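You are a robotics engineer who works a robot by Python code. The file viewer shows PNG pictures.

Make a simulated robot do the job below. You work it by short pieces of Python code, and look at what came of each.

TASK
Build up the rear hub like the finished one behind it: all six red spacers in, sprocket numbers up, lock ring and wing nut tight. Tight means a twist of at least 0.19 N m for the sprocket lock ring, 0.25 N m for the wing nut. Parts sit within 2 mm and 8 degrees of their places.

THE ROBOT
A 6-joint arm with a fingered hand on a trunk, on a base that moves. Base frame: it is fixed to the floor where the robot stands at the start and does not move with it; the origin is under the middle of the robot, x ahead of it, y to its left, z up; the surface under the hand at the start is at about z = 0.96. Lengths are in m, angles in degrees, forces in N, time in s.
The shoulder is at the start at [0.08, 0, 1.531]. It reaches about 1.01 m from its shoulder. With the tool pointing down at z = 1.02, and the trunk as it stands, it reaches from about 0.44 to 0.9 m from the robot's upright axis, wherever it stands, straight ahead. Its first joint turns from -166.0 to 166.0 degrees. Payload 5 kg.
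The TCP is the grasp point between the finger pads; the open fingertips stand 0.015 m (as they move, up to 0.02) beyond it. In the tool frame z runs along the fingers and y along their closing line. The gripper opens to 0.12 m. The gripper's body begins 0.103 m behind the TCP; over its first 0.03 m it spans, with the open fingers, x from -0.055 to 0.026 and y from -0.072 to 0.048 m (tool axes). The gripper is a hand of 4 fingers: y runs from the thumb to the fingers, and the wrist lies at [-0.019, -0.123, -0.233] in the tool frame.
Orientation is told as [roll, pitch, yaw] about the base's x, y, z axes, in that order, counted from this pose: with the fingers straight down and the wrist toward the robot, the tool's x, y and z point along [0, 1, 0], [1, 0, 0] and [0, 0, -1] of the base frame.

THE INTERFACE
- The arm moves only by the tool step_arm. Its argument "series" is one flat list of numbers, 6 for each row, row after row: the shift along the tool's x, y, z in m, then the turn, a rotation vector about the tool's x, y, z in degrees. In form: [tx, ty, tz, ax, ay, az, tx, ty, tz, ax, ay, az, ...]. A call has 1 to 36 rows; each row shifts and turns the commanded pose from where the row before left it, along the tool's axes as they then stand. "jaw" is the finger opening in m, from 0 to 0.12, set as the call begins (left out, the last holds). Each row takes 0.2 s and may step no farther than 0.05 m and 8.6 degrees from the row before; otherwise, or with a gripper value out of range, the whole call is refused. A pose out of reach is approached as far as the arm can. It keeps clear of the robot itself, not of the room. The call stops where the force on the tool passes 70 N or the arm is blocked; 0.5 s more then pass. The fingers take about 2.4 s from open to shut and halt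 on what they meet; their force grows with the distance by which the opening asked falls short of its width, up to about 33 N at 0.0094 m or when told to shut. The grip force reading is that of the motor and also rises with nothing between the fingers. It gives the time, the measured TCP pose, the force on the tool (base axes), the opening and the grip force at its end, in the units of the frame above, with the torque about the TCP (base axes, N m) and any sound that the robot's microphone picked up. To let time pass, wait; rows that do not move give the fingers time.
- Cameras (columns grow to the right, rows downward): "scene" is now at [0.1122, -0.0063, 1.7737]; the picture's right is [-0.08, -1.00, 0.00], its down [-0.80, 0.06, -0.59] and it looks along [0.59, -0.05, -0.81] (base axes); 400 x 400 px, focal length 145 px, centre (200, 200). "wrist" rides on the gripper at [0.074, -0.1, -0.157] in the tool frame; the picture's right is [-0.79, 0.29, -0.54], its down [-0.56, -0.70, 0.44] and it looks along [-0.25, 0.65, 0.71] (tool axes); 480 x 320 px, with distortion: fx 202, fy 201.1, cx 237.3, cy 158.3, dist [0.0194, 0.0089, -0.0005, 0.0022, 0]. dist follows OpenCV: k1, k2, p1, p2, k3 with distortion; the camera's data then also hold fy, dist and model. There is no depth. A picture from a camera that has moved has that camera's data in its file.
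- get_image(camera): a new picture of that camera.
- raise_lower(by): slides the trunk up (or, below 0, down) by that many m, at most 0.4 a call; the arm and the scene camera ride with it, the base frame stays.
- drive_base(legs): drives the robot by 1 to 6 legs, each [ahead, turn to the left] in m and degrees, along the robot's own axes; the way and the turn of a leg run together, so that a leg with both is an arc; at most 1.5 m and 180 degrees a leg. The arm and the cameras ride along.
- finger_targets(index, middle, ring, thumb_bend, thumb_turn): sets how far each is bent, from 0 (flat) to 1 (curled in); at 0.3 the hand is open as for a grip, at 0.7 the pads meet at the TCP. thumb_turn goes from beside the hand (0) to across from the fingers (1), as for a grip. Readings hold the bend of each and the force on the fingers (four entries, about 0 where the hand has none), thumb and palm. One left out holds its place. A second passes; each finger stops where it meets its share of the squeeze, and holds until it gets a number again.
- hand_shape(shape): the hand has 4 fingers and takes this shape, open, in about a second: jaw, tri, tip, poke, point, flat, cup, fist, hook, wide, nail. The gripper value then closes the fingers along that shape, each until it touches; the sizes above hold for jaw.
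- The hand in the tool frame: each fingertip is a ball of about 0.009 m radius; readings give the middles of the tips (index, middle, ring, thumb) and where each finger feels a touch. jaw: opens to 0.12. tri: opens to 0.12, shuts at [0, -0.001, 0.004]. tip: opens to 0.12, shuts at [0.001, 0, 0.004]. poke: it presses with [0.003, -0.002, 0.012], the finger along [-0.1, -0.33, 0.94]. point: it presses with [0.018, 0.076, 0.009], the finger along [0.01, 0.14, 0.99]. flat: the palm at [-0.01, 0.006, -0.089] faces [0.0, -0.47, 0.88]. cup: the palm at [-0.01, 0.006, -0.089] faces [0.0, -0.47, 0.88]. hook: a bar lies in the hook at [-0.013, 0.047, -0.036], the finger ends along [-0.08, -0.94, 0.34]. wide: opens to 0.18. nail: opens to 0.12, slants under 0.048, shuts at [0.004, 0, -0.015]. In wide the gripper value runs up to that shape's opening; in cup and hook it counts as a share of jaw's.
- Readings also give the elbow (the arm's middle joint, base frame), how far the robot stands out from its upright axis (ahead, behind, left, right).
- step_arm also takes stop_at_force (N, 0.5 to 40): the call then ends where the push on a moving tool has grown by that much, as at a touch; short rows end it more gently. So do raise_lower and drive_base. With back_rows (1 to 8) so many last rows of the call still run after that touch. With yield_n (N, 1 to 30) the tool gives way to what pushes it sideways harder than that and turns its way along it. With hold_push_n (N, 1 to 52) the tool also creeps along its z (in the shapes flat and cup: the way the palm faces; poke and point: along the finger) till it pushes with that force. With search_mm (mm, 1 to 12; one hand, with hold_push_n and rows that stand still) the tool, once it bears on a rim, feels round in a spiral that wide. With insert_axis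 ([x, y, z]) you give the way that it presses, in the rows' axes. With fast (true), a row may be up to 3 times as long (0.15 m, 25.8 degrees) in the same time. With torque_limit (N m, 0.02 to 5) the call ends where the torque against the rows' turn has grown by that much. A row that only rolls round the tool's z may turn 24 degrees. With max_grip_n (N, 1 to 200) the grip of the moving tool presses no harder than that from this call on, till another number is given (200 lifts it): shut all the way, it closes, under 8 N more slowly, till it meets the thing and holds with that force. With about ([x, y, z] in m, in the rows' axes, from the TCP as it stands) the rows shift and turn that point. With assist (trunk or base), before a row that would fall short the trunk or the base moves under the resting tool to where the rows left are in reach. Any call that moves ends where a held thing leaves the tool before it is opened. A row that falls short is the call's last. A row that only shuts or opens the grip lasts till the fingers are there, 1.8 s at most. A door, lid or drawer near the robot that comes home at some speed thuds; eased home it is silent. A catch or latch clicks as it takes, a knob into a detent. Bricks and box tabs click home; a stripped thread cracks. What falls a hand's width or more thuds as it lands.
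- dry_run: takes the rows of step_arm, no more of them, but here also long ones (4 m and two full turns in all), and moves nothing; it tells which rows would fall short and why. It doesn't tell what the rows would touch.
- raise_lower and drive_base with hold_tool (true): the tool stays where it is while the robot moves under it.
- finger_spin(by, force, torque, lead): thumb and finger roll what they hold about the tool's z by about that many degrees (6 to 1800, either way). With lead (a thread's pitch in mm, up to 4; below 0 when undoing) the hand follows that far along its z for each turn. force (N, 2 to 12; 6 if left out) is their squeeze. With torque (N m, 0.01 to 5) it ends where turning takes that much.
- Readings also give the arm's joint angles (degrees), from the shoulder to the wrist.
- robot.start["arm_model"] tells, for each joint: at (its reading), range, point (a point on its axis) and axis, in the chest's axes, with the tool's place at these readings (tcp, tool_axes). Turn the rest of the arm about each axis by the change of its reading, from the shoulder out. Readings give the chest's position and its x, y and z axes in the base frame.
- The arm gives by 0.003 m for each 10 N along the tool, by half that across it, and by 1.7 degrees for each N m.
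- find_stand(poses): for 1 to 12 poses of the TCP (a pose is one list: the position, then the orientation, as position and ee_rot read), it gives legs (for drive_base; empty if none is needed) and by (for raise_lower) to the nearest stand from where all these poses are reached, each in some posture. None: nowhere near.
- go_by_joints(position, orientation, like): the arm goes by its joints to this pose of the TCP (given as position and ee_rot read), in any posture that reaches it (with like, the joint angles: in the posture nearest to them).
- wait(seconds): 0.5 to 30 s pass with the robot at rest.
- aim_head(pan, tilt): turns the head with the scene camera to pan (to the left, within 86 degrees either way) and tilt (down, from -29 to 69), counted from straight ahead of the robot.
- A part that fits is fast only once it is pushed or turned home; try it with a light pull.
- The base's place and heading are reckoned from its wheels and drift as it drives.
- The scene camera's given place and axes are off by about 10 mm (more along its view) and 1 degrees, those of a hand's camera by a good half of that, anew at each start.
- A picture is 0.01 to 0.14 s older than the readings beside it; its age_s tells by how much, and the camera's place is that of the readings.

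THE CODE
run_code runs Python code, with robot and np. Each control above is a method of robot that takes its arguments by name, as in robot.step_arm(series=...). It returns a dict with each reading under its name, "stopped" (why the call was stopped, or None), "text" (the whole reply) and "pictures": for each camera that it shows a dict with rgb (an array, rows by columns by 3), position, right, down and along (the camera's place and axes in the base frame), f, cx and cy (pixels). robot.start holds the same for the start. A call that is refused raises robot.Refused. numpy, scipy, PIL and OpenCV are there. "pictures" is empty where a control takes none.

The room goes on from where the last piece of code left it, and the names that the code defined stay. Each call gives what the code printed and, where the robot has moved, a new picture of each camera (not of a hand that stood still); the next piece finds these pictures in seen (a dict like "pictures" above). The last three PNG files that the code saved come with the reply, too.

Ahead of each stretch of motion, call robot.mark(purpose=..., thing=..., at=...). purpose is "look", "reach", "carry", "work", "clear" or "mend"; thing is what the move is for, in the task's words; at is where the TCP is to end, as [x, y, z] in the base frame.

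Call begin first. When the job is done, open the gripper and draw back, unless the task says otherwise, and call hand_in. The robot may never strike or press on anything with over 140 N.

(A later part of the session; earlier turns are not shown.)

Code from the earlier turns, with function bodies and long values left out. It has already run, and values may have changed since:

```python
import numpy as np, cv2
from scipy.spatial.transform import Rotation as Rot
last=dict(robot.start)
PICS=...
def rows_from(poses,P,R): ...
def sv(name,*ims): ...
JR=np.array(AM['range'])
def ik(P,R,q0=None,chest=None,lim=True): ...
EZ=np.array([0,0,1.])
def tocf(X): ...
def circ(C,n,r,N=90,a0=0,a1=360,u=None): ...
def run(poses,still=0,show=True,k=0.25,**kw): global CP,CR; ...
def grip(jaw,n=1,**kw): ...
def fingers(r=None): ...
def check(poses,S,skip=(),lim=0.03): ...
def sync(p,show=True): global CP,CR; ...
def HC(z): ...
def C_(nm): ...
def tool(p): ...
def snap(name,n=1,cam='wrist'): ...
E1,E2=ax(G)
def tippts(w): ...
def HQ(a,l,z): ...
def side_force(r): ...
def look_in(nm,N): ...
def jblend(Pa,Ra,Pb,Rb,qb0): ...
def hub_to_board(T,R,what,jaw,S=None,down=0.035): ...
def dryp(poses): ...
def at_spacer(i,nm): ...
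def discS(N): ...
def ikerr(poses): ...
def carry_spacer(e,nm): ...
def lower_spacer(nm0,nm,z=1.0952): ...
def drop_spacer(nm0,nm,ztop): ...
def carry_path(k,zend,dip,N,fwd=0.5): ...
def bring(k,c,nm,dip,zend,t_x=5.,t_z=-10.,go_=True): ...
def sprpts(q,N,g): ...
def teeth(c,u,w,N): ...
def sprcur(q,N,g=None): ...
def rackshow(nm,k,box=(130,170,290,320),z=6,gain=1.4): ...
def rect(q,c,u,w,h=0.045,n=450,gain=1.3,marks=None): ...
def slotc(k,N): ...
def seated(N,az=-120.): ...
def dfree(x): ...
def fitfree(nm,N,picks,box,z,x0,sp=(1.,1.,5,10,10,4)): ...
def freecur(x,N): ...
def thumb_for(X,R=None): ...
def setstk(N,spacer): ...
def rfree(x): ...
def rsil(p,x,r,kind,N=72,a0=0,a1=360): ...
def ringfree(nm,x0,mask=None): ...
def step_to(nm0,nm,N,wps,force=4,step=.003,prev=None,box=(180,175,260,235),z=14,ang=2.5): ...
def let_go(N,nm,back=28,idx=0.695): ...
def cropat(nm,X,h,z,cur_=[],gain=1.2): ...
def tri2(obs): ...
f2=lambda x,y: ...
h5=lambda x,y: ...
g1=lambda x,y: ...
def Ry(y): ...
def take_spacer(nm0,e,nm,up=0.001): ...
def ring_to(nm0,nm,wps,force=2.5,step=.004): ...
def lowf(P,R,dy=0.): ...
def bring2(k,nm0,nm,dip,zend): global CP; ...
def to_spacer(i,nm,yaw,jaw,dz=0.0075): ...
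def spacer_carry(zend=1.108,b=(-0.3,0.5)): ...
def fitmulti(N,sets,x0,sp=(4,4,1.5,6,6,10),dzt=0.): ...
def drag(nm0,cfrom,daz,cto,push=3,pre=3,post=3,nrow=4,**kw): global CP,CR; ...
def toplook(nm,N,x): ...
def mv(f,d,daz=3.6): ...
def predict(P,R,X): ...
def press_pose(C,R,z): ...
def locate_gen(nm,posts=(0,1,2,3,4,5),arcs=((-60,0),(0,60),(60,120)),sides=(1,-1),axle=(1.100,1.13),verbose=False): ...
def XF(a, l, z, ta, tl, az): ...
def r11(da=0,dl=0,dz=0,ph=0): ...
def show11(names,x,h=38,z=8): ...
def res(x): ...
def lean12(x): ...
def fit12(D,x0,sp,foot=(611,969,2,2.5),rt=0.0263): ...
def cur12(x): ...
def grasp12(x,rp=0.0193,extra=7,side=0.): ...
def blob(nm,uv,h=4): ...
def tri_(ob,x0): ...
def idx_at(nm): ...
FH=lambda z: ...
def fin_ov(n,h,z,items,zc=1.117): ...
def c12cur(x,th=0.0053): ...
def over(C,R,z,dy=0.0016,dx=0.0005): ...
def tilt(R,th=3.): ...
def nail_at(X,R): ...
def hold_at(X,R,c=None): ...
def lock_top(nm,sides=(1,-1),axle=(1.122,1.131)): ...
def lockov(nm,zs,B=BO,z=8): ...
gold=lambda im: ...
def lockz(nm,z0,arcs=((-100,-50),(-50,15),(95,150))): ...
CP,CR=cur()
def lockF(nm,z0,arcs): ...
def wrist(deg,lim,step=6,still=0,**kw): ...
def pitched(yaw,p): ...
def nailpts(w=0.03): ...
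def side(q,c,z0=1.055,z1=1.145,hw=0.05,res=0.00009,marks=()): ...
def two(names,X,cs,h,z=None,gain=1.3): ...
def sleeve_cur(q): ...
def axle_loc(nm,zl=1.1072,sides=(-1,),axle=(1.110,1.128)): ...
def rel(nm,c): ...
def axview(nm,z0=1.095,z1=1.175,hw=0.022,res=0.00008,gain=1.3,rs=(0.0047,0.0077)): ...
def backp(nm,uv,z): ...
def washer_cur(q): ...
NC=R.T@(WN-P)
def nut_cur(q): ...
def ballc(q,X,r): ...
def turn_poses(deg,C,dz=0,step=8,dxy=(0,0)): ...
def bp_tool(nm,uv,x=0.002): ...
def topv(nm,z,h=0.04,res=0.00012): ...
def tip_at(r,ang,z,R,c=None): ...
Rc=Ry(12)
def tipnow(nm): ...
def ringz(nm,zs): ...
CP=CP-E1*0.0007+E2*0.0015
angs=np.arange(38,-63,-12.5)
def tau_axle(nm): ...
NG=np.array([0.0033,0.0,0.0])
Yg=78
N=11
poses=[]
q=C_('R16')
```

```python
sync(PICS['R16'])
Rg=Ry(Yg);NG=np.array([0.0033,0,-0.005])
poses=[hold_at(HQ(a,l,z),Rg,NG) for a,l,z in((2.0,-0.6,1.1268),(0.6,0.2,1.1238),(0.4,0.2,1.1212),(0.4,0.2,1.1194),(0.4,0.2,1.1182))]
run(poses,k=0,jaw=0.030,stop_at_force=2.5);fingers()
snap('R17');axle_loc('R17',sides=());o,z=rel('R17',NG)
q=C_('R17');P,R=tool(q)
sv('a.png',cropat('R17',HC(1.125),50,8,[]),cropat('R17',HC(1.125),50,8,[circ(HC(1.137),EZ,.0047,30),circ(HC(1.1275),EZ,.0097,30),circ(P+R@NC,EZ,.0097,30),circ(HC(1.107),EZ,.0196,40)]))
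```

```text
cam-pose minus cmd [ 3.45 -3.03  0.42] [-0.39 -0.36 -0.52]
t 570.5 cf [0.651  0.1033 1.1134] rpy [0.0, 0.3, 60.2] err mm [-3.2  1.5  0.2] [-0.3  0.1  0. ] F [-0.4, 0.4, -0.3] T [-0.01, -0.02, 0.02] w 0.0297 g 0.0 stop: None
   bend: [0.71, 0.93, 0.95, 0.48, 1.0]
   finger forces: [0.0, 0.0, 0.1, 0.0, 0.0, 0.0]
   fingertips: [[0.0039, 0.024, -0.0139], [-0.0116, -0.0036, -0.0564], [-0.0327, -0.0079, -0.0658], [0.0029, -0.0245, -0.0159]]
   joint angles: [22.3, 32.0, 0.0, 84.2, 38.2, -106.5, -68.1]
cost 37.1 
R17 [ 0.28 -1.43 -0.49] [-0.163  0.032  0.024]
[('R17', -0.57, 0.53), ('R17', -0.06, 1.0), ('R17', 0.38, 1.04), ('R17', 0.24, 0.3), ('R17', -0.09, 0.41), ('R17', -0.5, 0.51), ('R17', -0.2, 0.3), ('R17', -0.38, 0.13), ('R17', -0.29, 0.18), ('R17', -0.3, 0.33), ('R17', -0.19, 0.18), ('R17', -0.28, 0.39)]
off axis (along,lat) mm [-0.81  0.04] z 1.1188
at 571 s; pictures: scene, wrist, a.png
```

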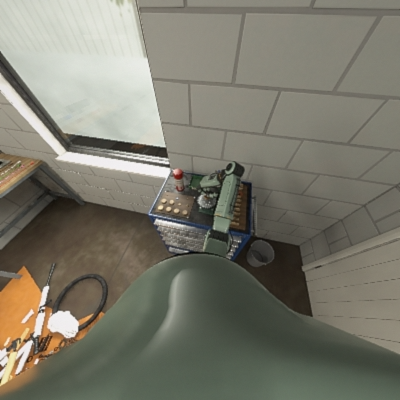

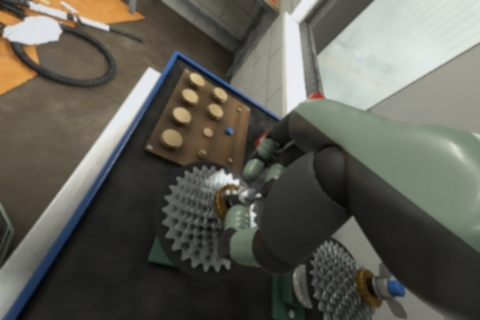

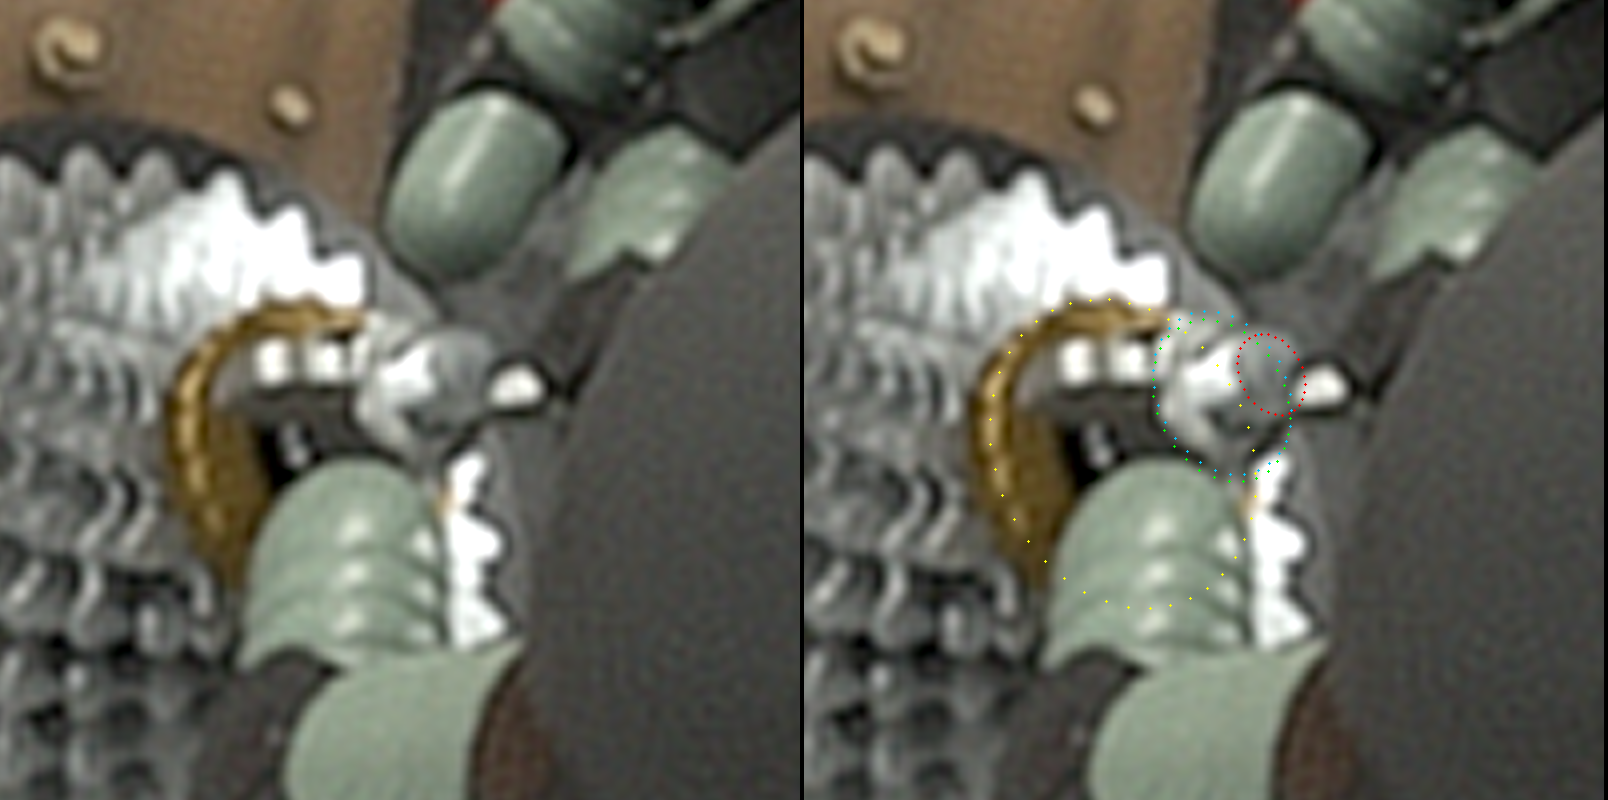

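```python
sync(PICS['R17'])
robot.mark(purpose='work',thing='wing nut',at=[float(x) for x in hold_at(HQ(0,0.1,1.1175),Rg,NG)[0]])
run([hold_at(HQ(0.0,0.1,1.1175),Rg,NG)],still=4,k=0,jaw=0,max_grip_n=16);fingers()
snap('R18');axle_loc('R18',sides=());o,z=rel('R18',NG);print('tau',tau_axle('R18'))
q=C_('R18');P,R=tool(q)
sv('a.png',cropat('R18',HC(1.125),50,8,[]),cropat('R18',HC(1.125),50,8,[circ(HC(1.137),EZ,.0047,30),circ(HC(1.1275),EZ,.0097,30),circ(P+R@NC,EZ,.0097,30),circ(HC(1.107),EZ,.0196,40)]))
```

```text
cam-pose minus cmd [-1.21  0.17  0.56] [-0.44  0.14 -0.12]
t 572.0 cf [0.6518 0.1031 1.113 ] rpy [0.2, -0.1, 60.2] err mm [-2.1  1.1  0.5] [0.2 0.1 0. ] F [-0.1, -0.6, 0.7] T [-0.04, 0.02, 0.08] w 0.0163 g 15.8 stop: None
   bend: [0.73, 0.96, 0.98, 0.48, 1.0]
   finger forces: [13.6, 0.1, 0.0, 0.0, 15.2, 0.1]
   fingertips: [[0.0044, 0.0163, -0.0139], [-0.0116, -0.0041, -0.0608], [-0.0324, -0.0087, -0.0714], [0.0024, -0.021, -0.0165]]
   touch: [[-0.0007, 0.0096, -0.006], -, -, [0.0001, -0.0149, -0.0059]]
   joint angles: [22.4, 32.2, 0.0, 83.4, 38.6, -106.1, -68.3]
cost 32.6 
R18 [ 0.61 -0.8  -0.64] [-0.151 -0.009 -0.021]
[('R18', -0.48, 0.8), ('R18', 0.04, 0.96), ('R18', 0.26, 0.6), ('R18', 0.43, 0.31), ('R18', 0.01, 0.29), ('R18', -0.32, 0.42), ('R18', -0.39, 0.39), ('R18', -0.31, 0.15), ('R18', -0.3, 0.19), ('R18', -0.3, 0.18), ('R18', -0.3, 0.19), ('R18', -0.25, 0.28)]
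off axis (along,lat) mm [0.66 0.58] z 1.1173
tau 0.0776762382067296
at 572 s; pictures: scene, wrist, a.png
```

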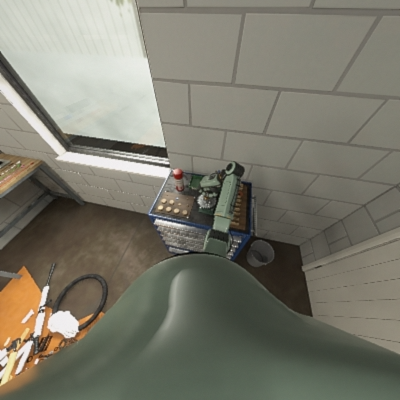

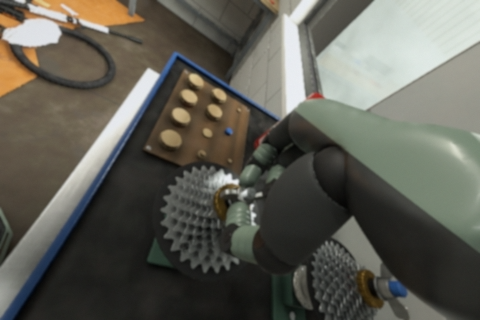

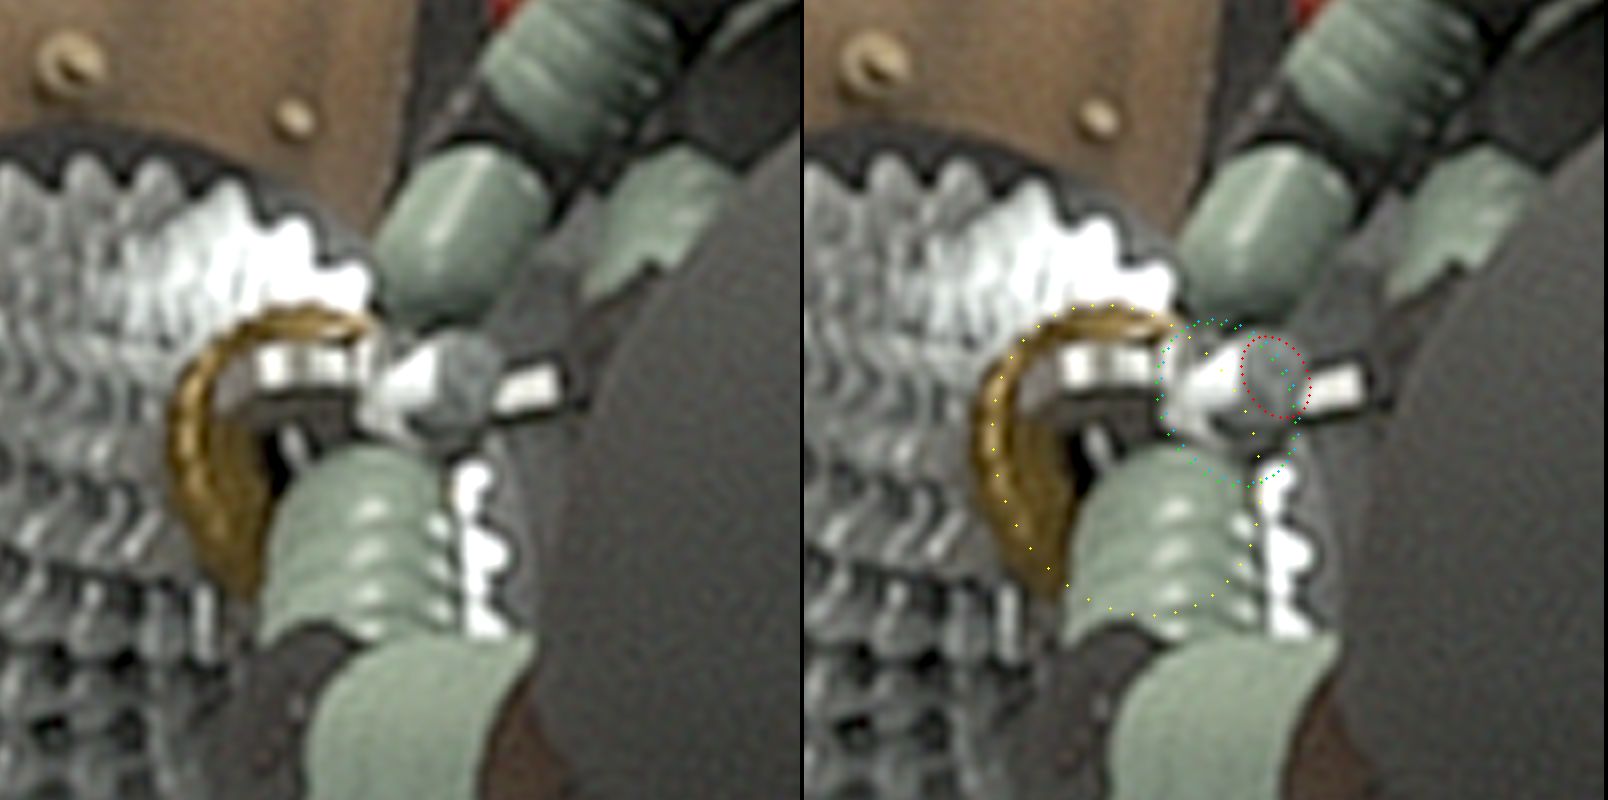

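```python
sync(PICS['R18'])
Pn,_=hold_at(HQ(0.4,0.4,1.1195),Rg,NG)
robot.mark(purpose='mend',thing='wing nut',at=[float(x) for x in Pn])
run([(CP,CR),(Pn,Rg)],k=0,jaw=0.021)
grip(0,n=4,max_grip_n=16);fingers()
snap('R19');axle_loc('R19',sides=());o,z=rel('R19',NG);print('tau',tau_axle('R19'))
q=C_('R19');P,R=tool(q)
sv('a.png',cropat('R19',HC(1.125),50,8,[]),cropat('R19',HC(1.125),50,8,[circ(HC(1.137),EZ,.0047,30),circ(HC(1.1275),EZ,.0097,30),circ(P+R@NC,EZ,.0097,30),circ(HC(1.107),EZ,.0196,40)]))
```

```text
cam-pose minus cmd [ 0.77  0.26 -0.17] [ 0.09  0.11 -0.05]
t 573.3 cf [0.6528 0.104  1.1156] rpy [-0.3, -0.4, 60.1] err mm [-1.4  1.5  1.1] [ 0.2 -0.5 -0.1] F [-0.2, -0.7, 0.7] T [-0.02, 0.03, 0.0] w 0.022 g 0.1 stop: None
t 575.2 cf [0.6528 0.1038 1.1159] rpy [-0.3, -0.4, 60.1] err mm [-1.4  1.3  1.4] [ 0.2 -0.5 -0.1] F [-0.5, -0.4, 1.3] T [-0.01, -0.02, 0.01] w 0.0122 g 7.8 stop: None
   bend: [0.74, 1.0, 1.0, 0.48, 1.0]
   finger forces: [6.5, 0.1, 0.0, 0.0, 7.1, 0.0]
   fingertips: [[0.0051, 0.0141, -0.0152], [-0.0104, -0.0035, -0.0692], [-0.0326, -0.006, -0.0776], [0.0036, -0.0193, -0.018]]
   touch: [[0.0026, 0.0068, -0.0125], -, -, [0.0013, -0.0112, -0.0141]]
   joint angles: [22.5, 32.0, 0.0, 84.2, 38.8, -106.1, -68.2]
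cost 32.6 
R19 [ 0.28 -1.39 -1.08] [-0.129 -0.019 -0.049]
[('R19', -0.48, 0.59), ('R19', -0.02, 0.7), ('R19', 0.27, 0.69), ('R19', 0.32, 0.25), ('R19', 0.02, 0.29), ('R19', -0.05, 0.68), ('R19', -0.21, 0.43), ('R19', -0.38, 0.19), ('R19', -0.28, 0.25), ('R19', -0.22, 0.34), ('R19', -0.29, 0.32), ('R19', -0.39, 0.3)]
off axis (along,lat) mm [0.47 0.79] z 1.1201
tau 0.008055146025711803
at 575 s; pictures: scene, wrist, a.png
```

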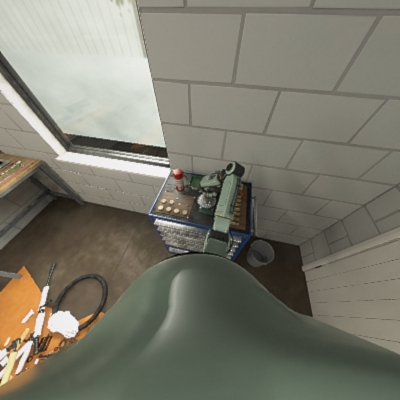

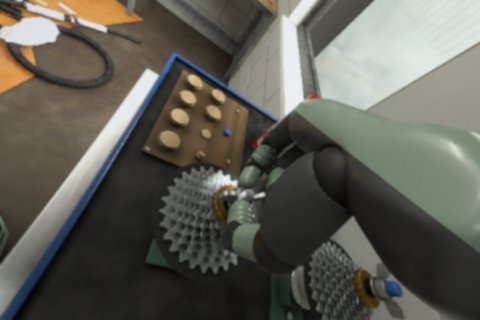

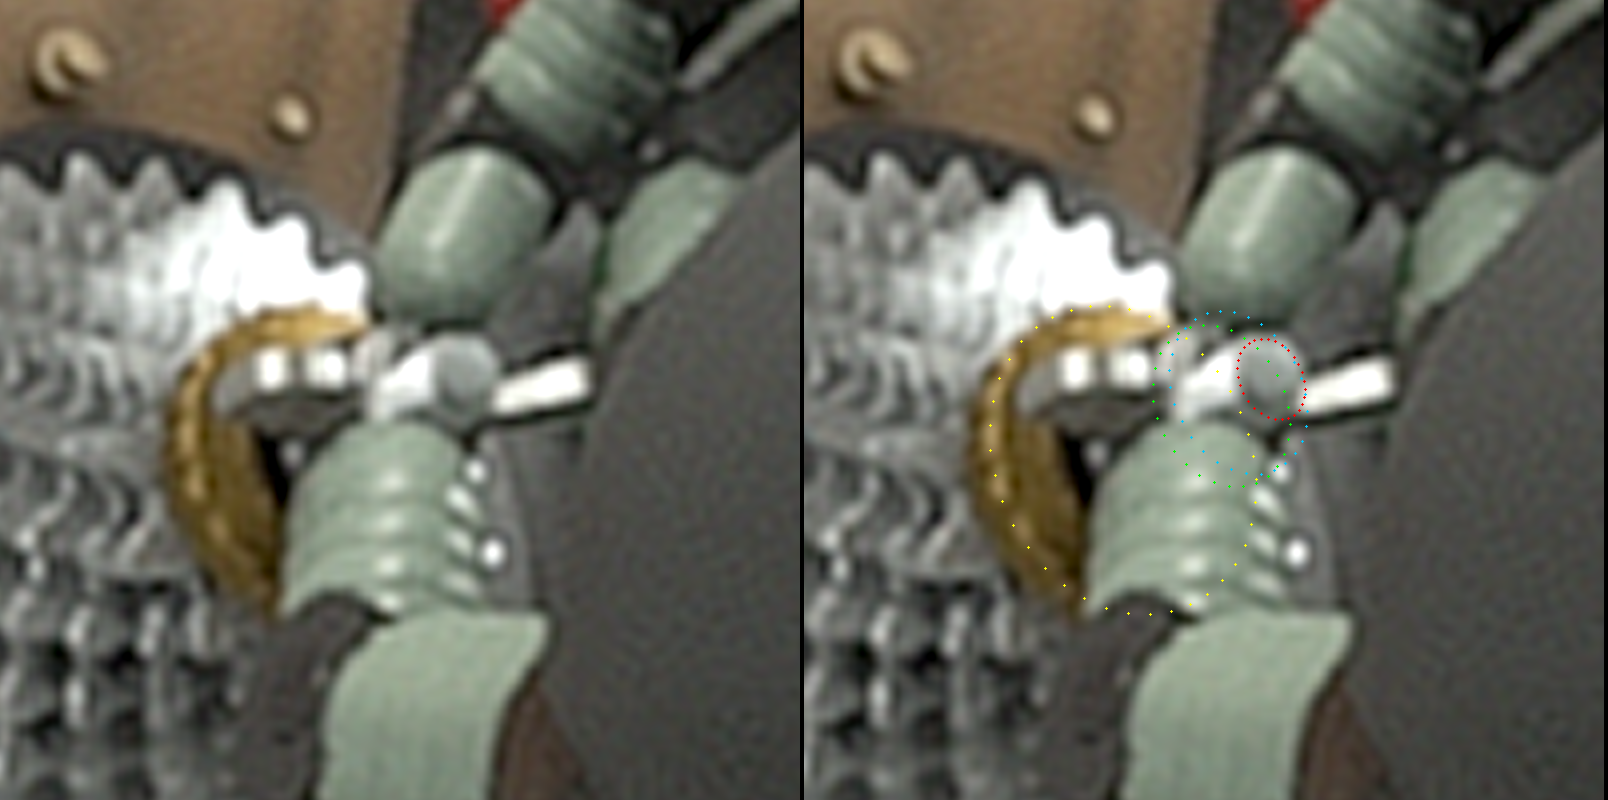

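```python
sync(PICS['R19'])
poses=turn_poses(66,HQ(0.2,0.2,0),dz=-0.0006,step=3,dxy=(-0.0002,-0.0003))
print(ikerr(poses))
robot.mark(purpose='work',thing='wing nut',at=[float(x) for x in poses[-1][0]])
run(poses,k=0,torque_limit=0.28);fingers()
def nutlook(nm):
    snap(nm);axle_loc(nm,sides=());o,z=rel(nm,NG);print('tau',tau_axle(nm))
    q=C_(nm);P,R=tool(q);print('yaw',np.degrees(np.arctan2(R[:,1]@E2,R[:,1]@E1)).round(1))
    sv('a.png',cropat(nm,HC(1.125),50,8,[]),cropat(nm,HC(1.125),50,8,[circ(HC(1.137),EZ,.0047,30),circ(HC(1.1275),EZ,.0097,30),circ(HC(1.107),EZ,.0196,40)]))
    sv('b.png',topv(nm,1.135))
nutlook('R20')
```

```text
cam-pose minus cmd [0.21 0.36 0.66] [ 0.09 -0.38 -0.08]
(np.float64(4.673843203303458e-13), np.float64(104.8279277469474))
t 580.0 cf [0.6519 0.1001 1.1156] rpy [0.2, -0.4, -5.6] err mm [-0.4  0.4  1. ] [ 0.5 -0.2  0.3] F [5.6, -0.8, 2.1] T [0.0, 0.01, 0.14] w 0.0118 g 15.7 stop: None
   bend: [0.74, 1.0, 1.0, 0.48, 1.0]
   finger forces: [16.4, 0.1, 0.1, 0.0, 13.7, 0.0]
   fingertips: [[0.0057, 0.0133, -0.0134], [-0.0104, -0.0035, -0.0692], [-0.0332, -0.0046, -0.0777], [0.0018, -0.0184, -0.0174]]
   touch: [[0.0019, 0.0084, -0.0089], -, -, [0.0036, -0.0113, -0.0123]]
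   joint angles: [14.1, 17.6, 0.0, 108.1, 5.3, -88.6, -6.8]
cost 26.2 
R20 [-0.75 -0.34 -0.78] [0.064 0.039 0.156]
[('R20', -0.3, 0.33), ('R20', -0.09, 0.68), ('R20', -0.2, 0.41), ('R20', 0.11, 0.15), ('R20', 0.11, 0.2), ('R20', 0.2, 0.48), ('R20', -0.3, 0.67), ('R20', -0.35, 0.32), ('R20', -0.31, 0.43), ('R20', -0.69, 0.51)]
off axis (along,lat) mm [-0.23  0.27] z 1.1198
tau 0.15680841319529423
yaw 12.3
at 580 s; pictures: scene, wrist, a.png, b.png
```

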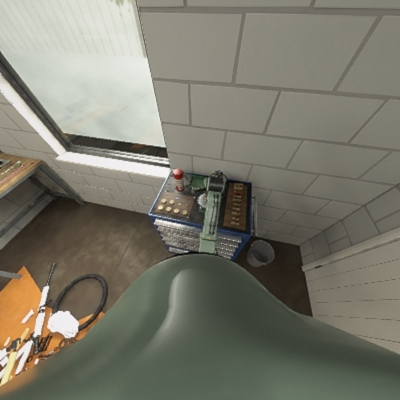

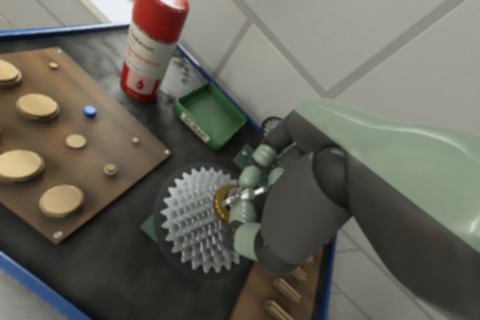

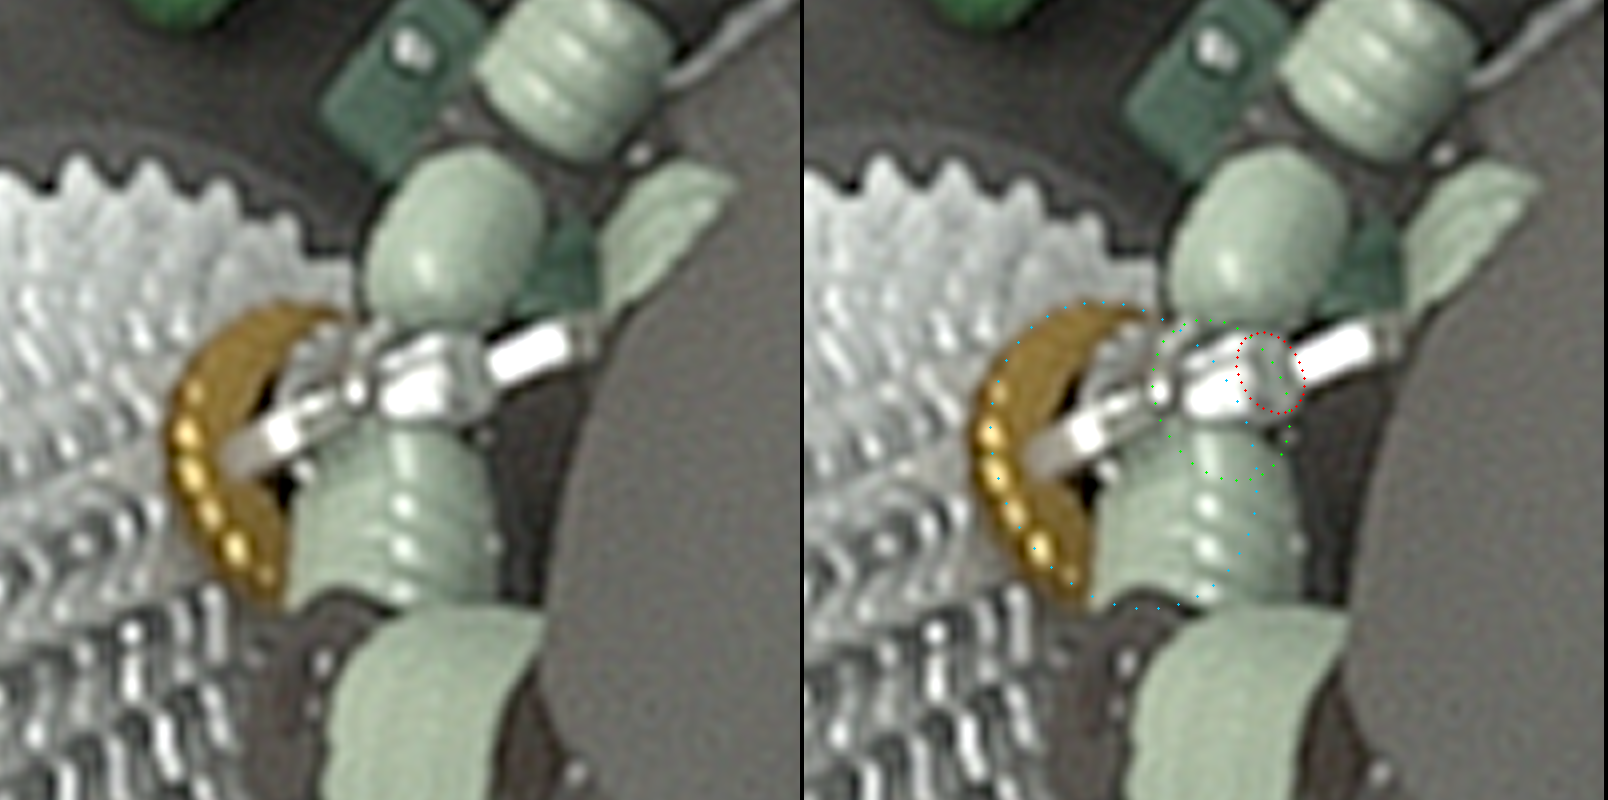

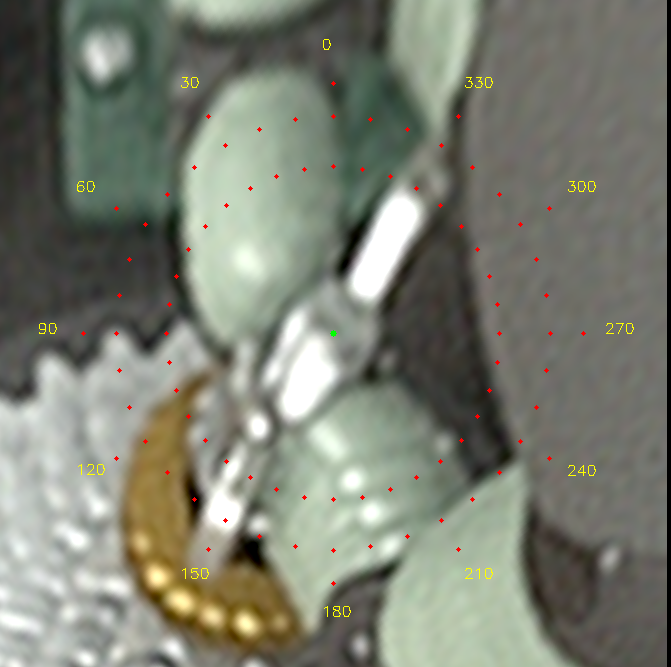

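```python
sync(PICS['R20'])
poses=turn_poses(57,HQ(0.2,0.2,0),dz=-0.0002,step=3,dxy=(0.0009,-0.0001))
print(ikerr(poses))
run(poses,k=0,torque_limit=0.19);fingers()
nutlook('R21')
```

```text
cam-pose minus cmd [-0.77  0.74  0.19] [ 0.53 -0.11  0.34]
(np.float64(4.030147956399268e-13), np.float64(101.30686963978668))
t 584.5 cf [0.649  0.0987 1.1159] rpy [0.3, -0.3, -62.3] err mm [-1.4 -2.7  1.3] [ 0.  -0.   0.2] F [1.6, -3.5, 1.8] T [0.1, 0.01, 0.25] w 0.0118 g 16.0 stop: None
   bend: [0.74, 1.0, 1.0, 0.48, 1.0]
   finger forces: [20.7, 0.0, 0.1, 0.1, 17.2, 0.1]
   fingertips: [[0.0057, 0.0133, -0.0134], [-0.0104, -0.0035, -0.0692], [-0.0332, -0.0046, -0.0777], [0.0012, -0.0176, -0.0167]]
   touch: [[0.0012, 0.0065, -0.0098], -, -, [0.0069, -0.0113, -0.0084]]
   joint angles: [0.4, 21.8, 0.0, 101.6, -32.9, -101.4, 49.0]
cost 27.0 
R21 [0.54 2.19 0.25] [0.103 0.01  0.007]
[('R21', -0.35, 0.7), ('R21', 0.57, 1.01), ('R21', 0.33, 0.8), ('R21', 0.75, 0.55), ('R21', -0.25, 0.32), ('R21', 0.08, 0.25)]
off axis (along,lat) mm [-1.32 -0.51] z 1.1208
tau 0.2676243669597635
yaw -44.6
at 585 s; pictures: scene, wrist, a.png, b.png
```

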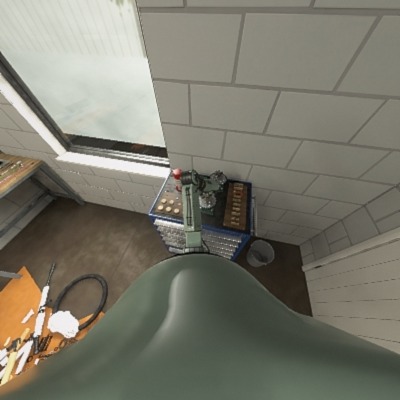

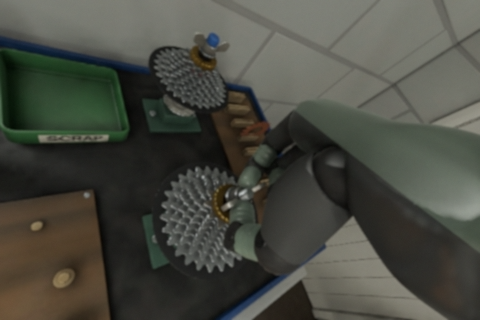

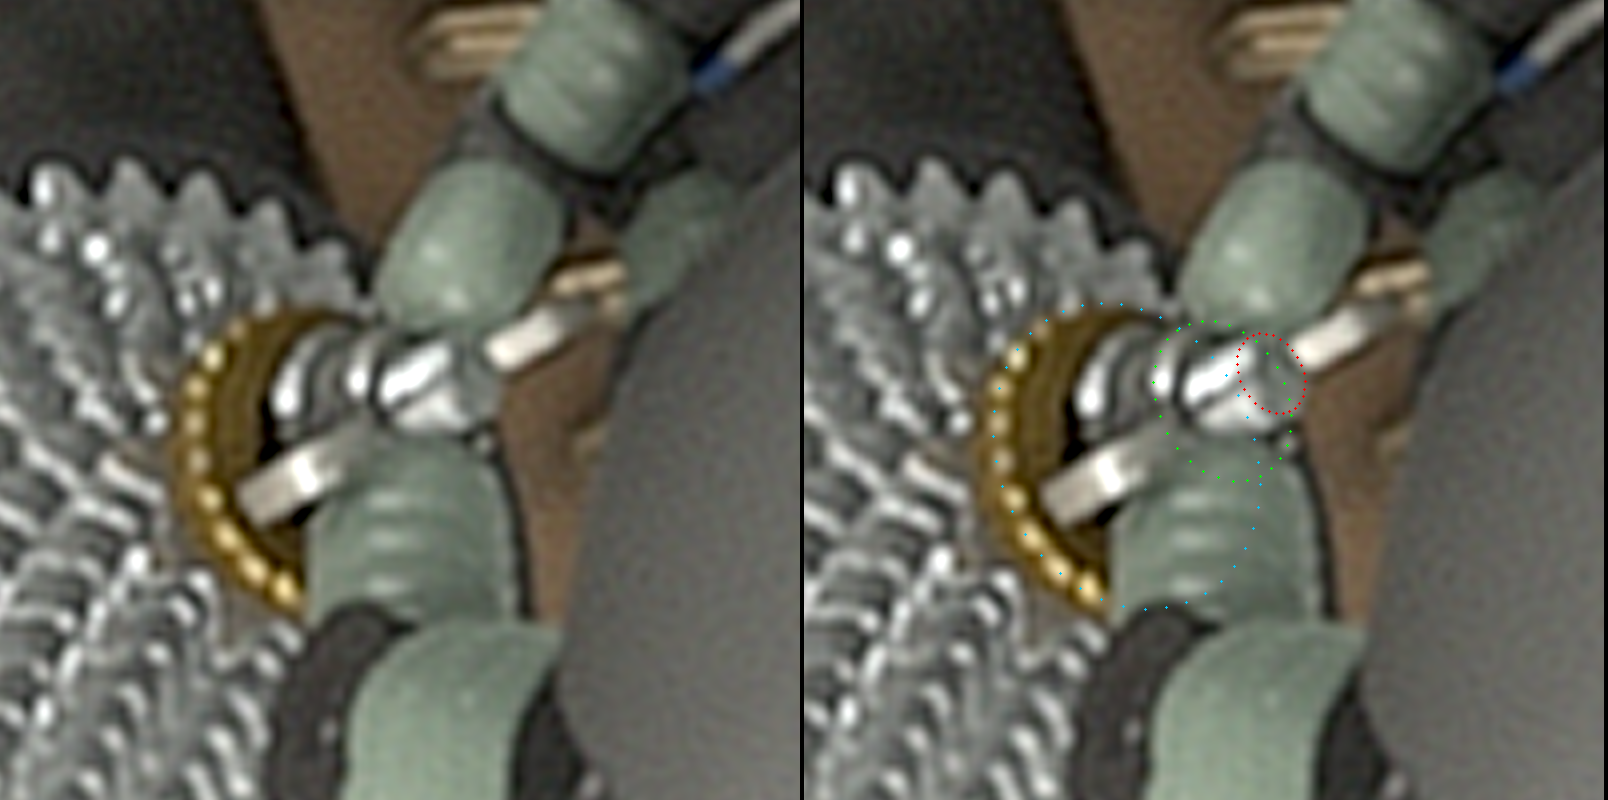

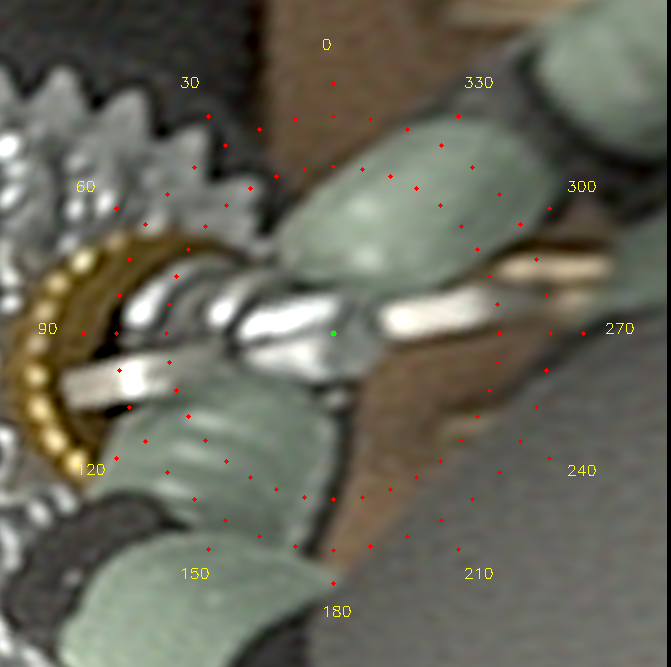

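```python
sync(PICS['R21'])
for d in(18,21,24,27,30,33):
    ps=turn_poses(d,HQ(0.2,0.2,0),dz=-0.0004,step=3,dxy=(0.0003,-0.0006))
    print(d,ikerr(ps),ik(*ps[-1])[0].round(1))
print(JR)
print([l for l in last['text'].split('\n') if 'allow' in l])
ps=turn_poses(30,HQ(0.2,0.2,0),dz=-0.0004,step=3,dxy=(0.0003,-0.0006))
print(robot.dry_run(series=rows_from(ps,CP,CR))['text'])
```

```text
cam-pose minus cmd [-2.51 -0.53  1.18] [0.21 0.03 0.17]
18 (np.float64(6.295432136600915e-11), np.float64(109.32740763056017)) [  -1.9   26.1    0.    94.4  -39.3 -109.3   65.3]
21 (np.float64(6.885652492046149e-11), np.float64(110.6671220997866)) [  -2.2   26.9    0.    93.   -40.  -110.7   67.9]
24 (np.float64(6.957698584086003e-11), np.float64(112.00405828310073)) [  -2.3   27.8    0.    91.5  -40.6 -112.    70.6]
27 (np.float64(6.469893057277798e-11), np.float64(113.33430246223499)) [  -2.5   28.6    0.    90.1  -41.1 -113.3   73.3]
30 (np.float64(6.816817230395579e-11), np.float64(114.65399882258079)) [  -2.6   29.5    0.    88.6  -41.5 -114.7   76. ]
33 (np.float64(3.5465251039788956), np.float64(114.99999999999986)) [  -2.7   29.9    0.    87.5  -41.9 -115.    78.6]
[[-164.  164.]
 [ -66.  124.]
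 [   0.    0.]
 [   2.  147.]
 [-164.  164.]
 [-115.  115.]
 [-172.  172.]]
["joints allow a turn about the tool's z of: [30.0, -140.0]"]
every row is in reach
fingertips at the last pose, as now bent (base frame): [[0.651, -0.114, 1.129], [0.636, -0.095, 1.184], [0.614, -0.092, 1.193], [0.648, -0.081, 1.132]]
at 585 s; pictures: scene, wrist
```

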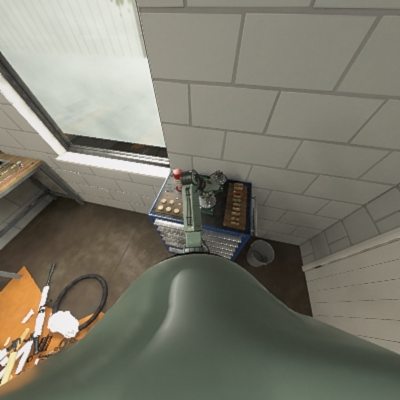

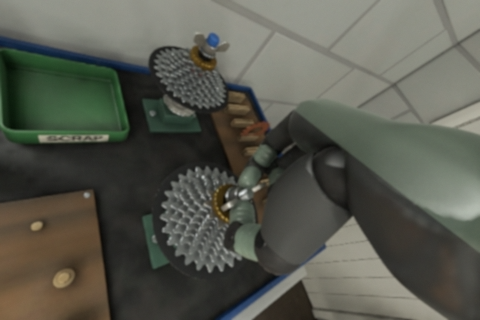

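```python
poses=turn_poses(27,HQ(0.2,0.2,0),dz=-0.0004,step=3,dxy=(0.0003,-0.0006))
robot.mark(purpose='work',thing='wing nut',at=[float(x) for x in poses[-1][0]])
run(poses,k=0,still=2,torque_limit=0.14);fingers()
print([l for l in last['text'].split('\n') if 'torque' in l or 'force' in l])
nutlook('R22')
```

```text
t 586.8 cf [0.6488 0.1013 1.1164] rpy [0.4, -0.6, -89.4] err mm [ 1.7 -1.3  1.1] [-0.5 -0.1 -0. ] F [1.4, -7.4, 2.2] T [0.12, -0.03, 0.29] w 0.0113 g 15.6 stop: None
   bend: [0.73, 1.0, 1.0, 0.48, 1.0]
   finger forces: [24.4, 0.1, 0.0, 0.0, 18.5, 0.0]
   fingertips: [[0.0045, 0.0148, -0.014], [-0.0104, -0.0035, -0.0692], [-0.0332, -0.0046, -0.0777], [0.0005, -0.0178, -0.0158]]
   touch: [[0.0006, 0.0084, -0.0088], -, -, [0.0056, -0.0118, -0.0079]]
   joint angles: [-2.5, 28.7, 0.0, 90.0, -41.7, -113.2, 73.1]
['ft_force: [1.4, -7.4, 2.2]', 'mean force: [1.76, -7.69, 1.89]', 'ft_torque: [0.12, -0.03, 0.29]', 'gripper_force: 15.6', 'finger forces: [24.4, 0.1, 0.0, 0.0, 18.5, 0.0]']
cost 30.2 
R22 [ 0.58  0.88 -1.14] [ 0.087 -0.009 -0.001]
[('R22', -0.49, 0.83), ('R22', 0.03, 0.97), ('R22', 0.08, 0.69), ('R22', 0.41, 0.58), ('R22', -0.17, 1.04), ('R22', 0.17, 0.56)]
off axis (along,lat) mm [-0.48  0.24] z 1.1204
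tau 0.3166783278511727
yaw -71.7
at 587 s; pictures: scene, wrist, a.png, b.png
```

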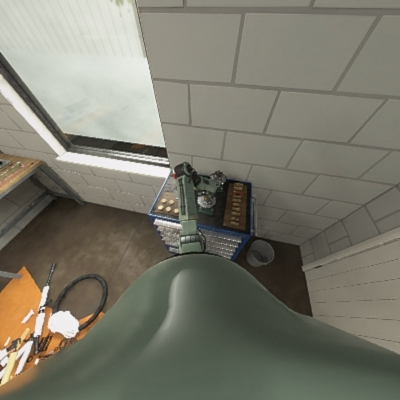

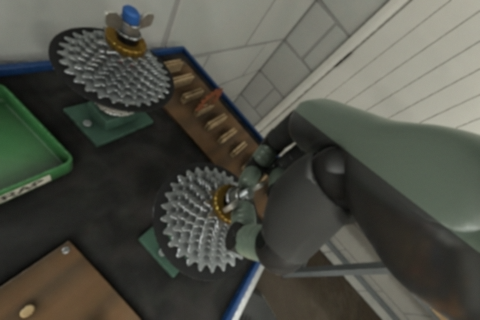

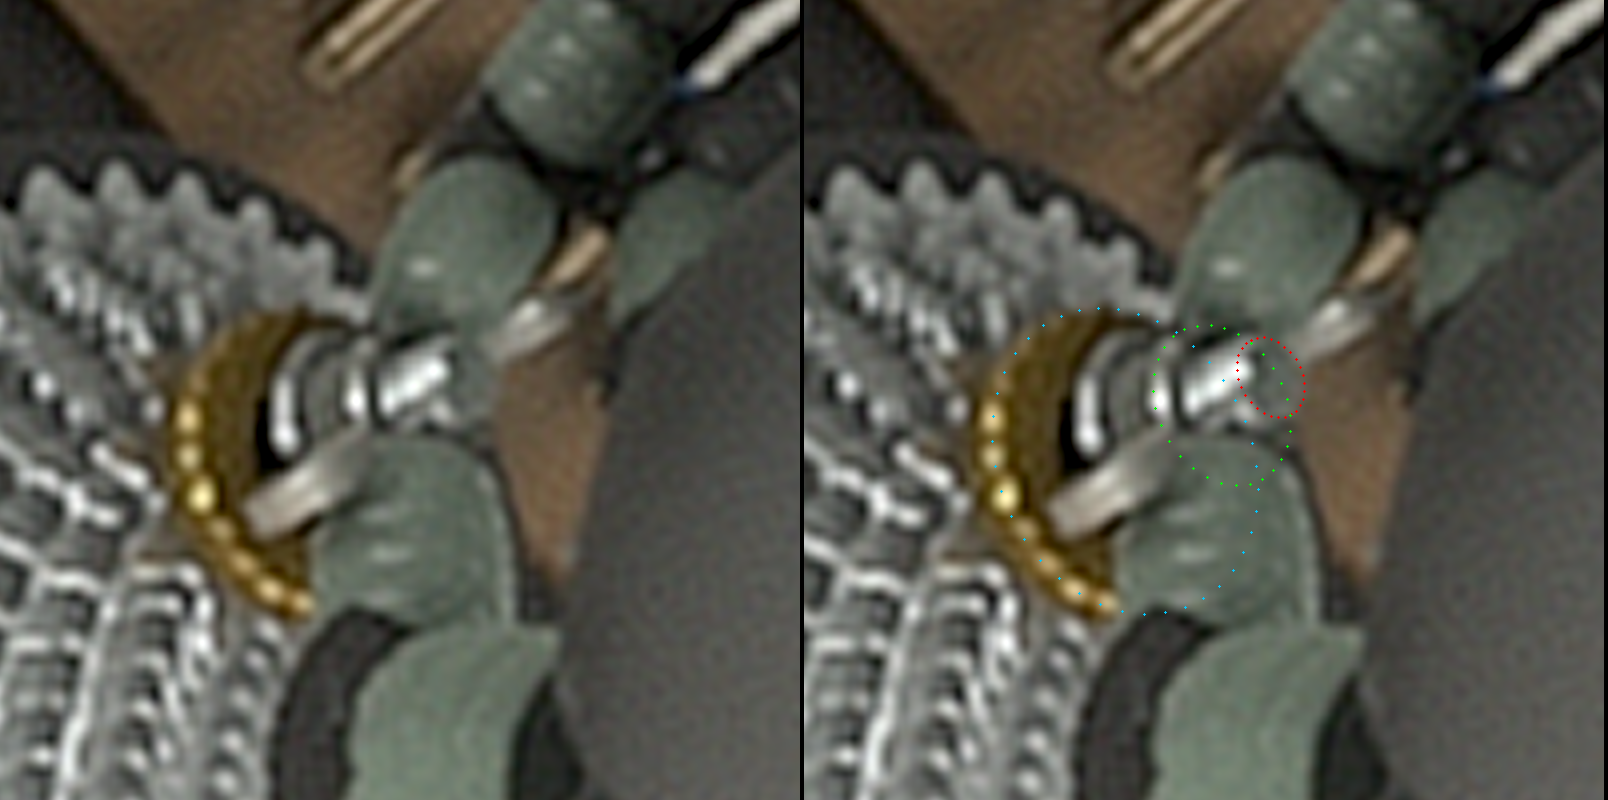

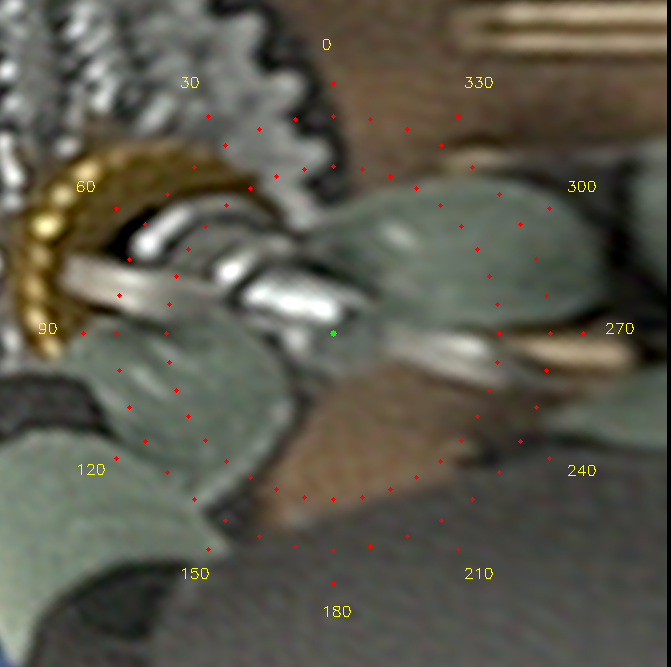

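```python
sync(PICS['R22'])
PIV=np.array([0.003,0,-0.011])
def lean_poses(deg,ty,tx=0,n=6,dxy=(0,0),dz=0):
    out=[];Xp=CP+CR@PIV;C=np.r_[Xp[:2],0]
    for f in np.arange(1,n+1)/n:
        Rz=Rot.from_rotvec([0,0,np.radians(-deg*f)]).as_matrix()
        R=Rz@CR@Rot.from_rotvec(np.radians([tx*f,ty*f,0])).as_matrix()
        out.append((Xp+np.r_[dxy,dz]*min(1,2*f)-R@PIV,R))
    return out
for d,ty,tx in((0,5,0),(0,-5,0),(0,0,5),(0,0,-5),(18,8,0),(18,-8,0),(20,10,0),(20,-10,0),(20,0,8),(20,0,-8)):
    ps=lean_poses(d,ty,tx);print(d,ty,tx,np.round(ikerr(ps),1),ik(*ps[-1])[0].round(1))
```

```text
cam-pose minus cmd [0.63 0.25 0.09] [-0.34  0.06 -0.11]
0 5 0 [  0. 113.] [  -2.9   26.     0.    93.8  -40.7 -110.6   76.1]
0 -5 0 [  3.2 115. ] [  -2.9   30.9    0.    85.8  -42.4 -115.    71.2]
0 0 5 [  0.  114.8] [  -0.8   29.2    0.    90.8  -36.3 -114.8   73.2]
0 0 -5 [  0.  113.2] [  -4.8   28.2    0.    88.5  -46.6 -112.    74.3]
18 8 0 [  7.4 115. ] [  -4.1   28.7    0.    87.9  -43.4 -115.    93.8]
18 -8 0 [ 39. 115.] [  -2.9   33.4    0.    78.   -43.1 -115.    85.4]
20 10 0 [  6.6 115. ] [  -4.4   28.4    0.    88.1  -43.8 -115.    96.7]
20 -10 0 [ 46. 115.] [  -2.7   34.7    0.    75.2  -42.9 -115.    86.3]
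20 0 8 [ 29.3 115. ] [  -0.5   29.5    0.    87.9  -34.8 -115.    91.6]
20 0 -8 [ 24. 115.] [  -6.    32.2    0.    77.9  -50.7 -115.    91.7]
at 587 s; pictures: none, as the robot has not moved
```

```python
poses=lean_poses(14,10,-1.5,n=6,dxy=(0.0002,-0.0011))
e=ikerr(poses);print(e)
if e[0]<0.5 and e[1]<114.4:
    robot.mark(purpose='work',thing='wing nut',at=[float(x) for x in poses[-1][0]])
    run(poses,k=0,still=2,torque_limit=0.12);fingers()
    print([l for l in last['text'].split('\n') if 'torque' in l or 'force' in l])
    nutlook('R23')
```

```text
(np.float64(4.691712083537198e-12), np.float64(113.83501900304243))
t 589.7 cf [0.6492 0.1007 1.1161] rpy [10.1, -1.9, -103.1] err mm [-0.8 -1.1  1. ] [0.1 0.2 0.5] F [-0.1, -4.0, 4.1] T [0.01, 0.04, 0.42] w 0.0112 g 16.1 stop: None
   bend: [0.73, 1.0, 1.0, 0.48, 1.0]
   finger forces: [25.4, 0.0, 0.1, 0.0, 23.4, 0.0]
   fingertips: [[0.0045, 0.0148, -0.014], [-0.0104, -0.0035, -0.0692], [-0.0332, -0.0046, -0.0777], [-0.001, -0.0177, -0.0155]]
   touch: [[0.0006, 0.0074, -0.0093], -, -, [0.0044, -0.012, -0.0075]]
   joint angles: [-4.1, 27.6, 0.0, 90.0, -44.5, -113.6, 90.4]
['ft_force: [-0.1, -4.0, 4.1]', 'mean force: [0.07, -3.7, 4.45]', 'ft_torque: [0.01, 0.04, 0.42]', 'gripper_force: 16.1', 'finger forces: [25.4, 0.0, 0.1, 0.0, 23.4, 0.0]']
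cost 30.3 
R23 [0.35 0.32 0.3 ] [ 0.048 -0.006  0.002]
[('R23', -0.46, 1.18), ('R23', 0.4, 0.87), ('R23', 0.12, 1.09), ('R23', 0.19, 0.65), ('R23', -0.15, 0.83), ('R23', -0.34, 0.55)]
off axis (along,lat) mm [-0.33  0.8 ] z 1.1221
tau 0.42978371703298973
yaw -85.4
at 590 s; pictures: scene, wrist, a.png, b.png
```

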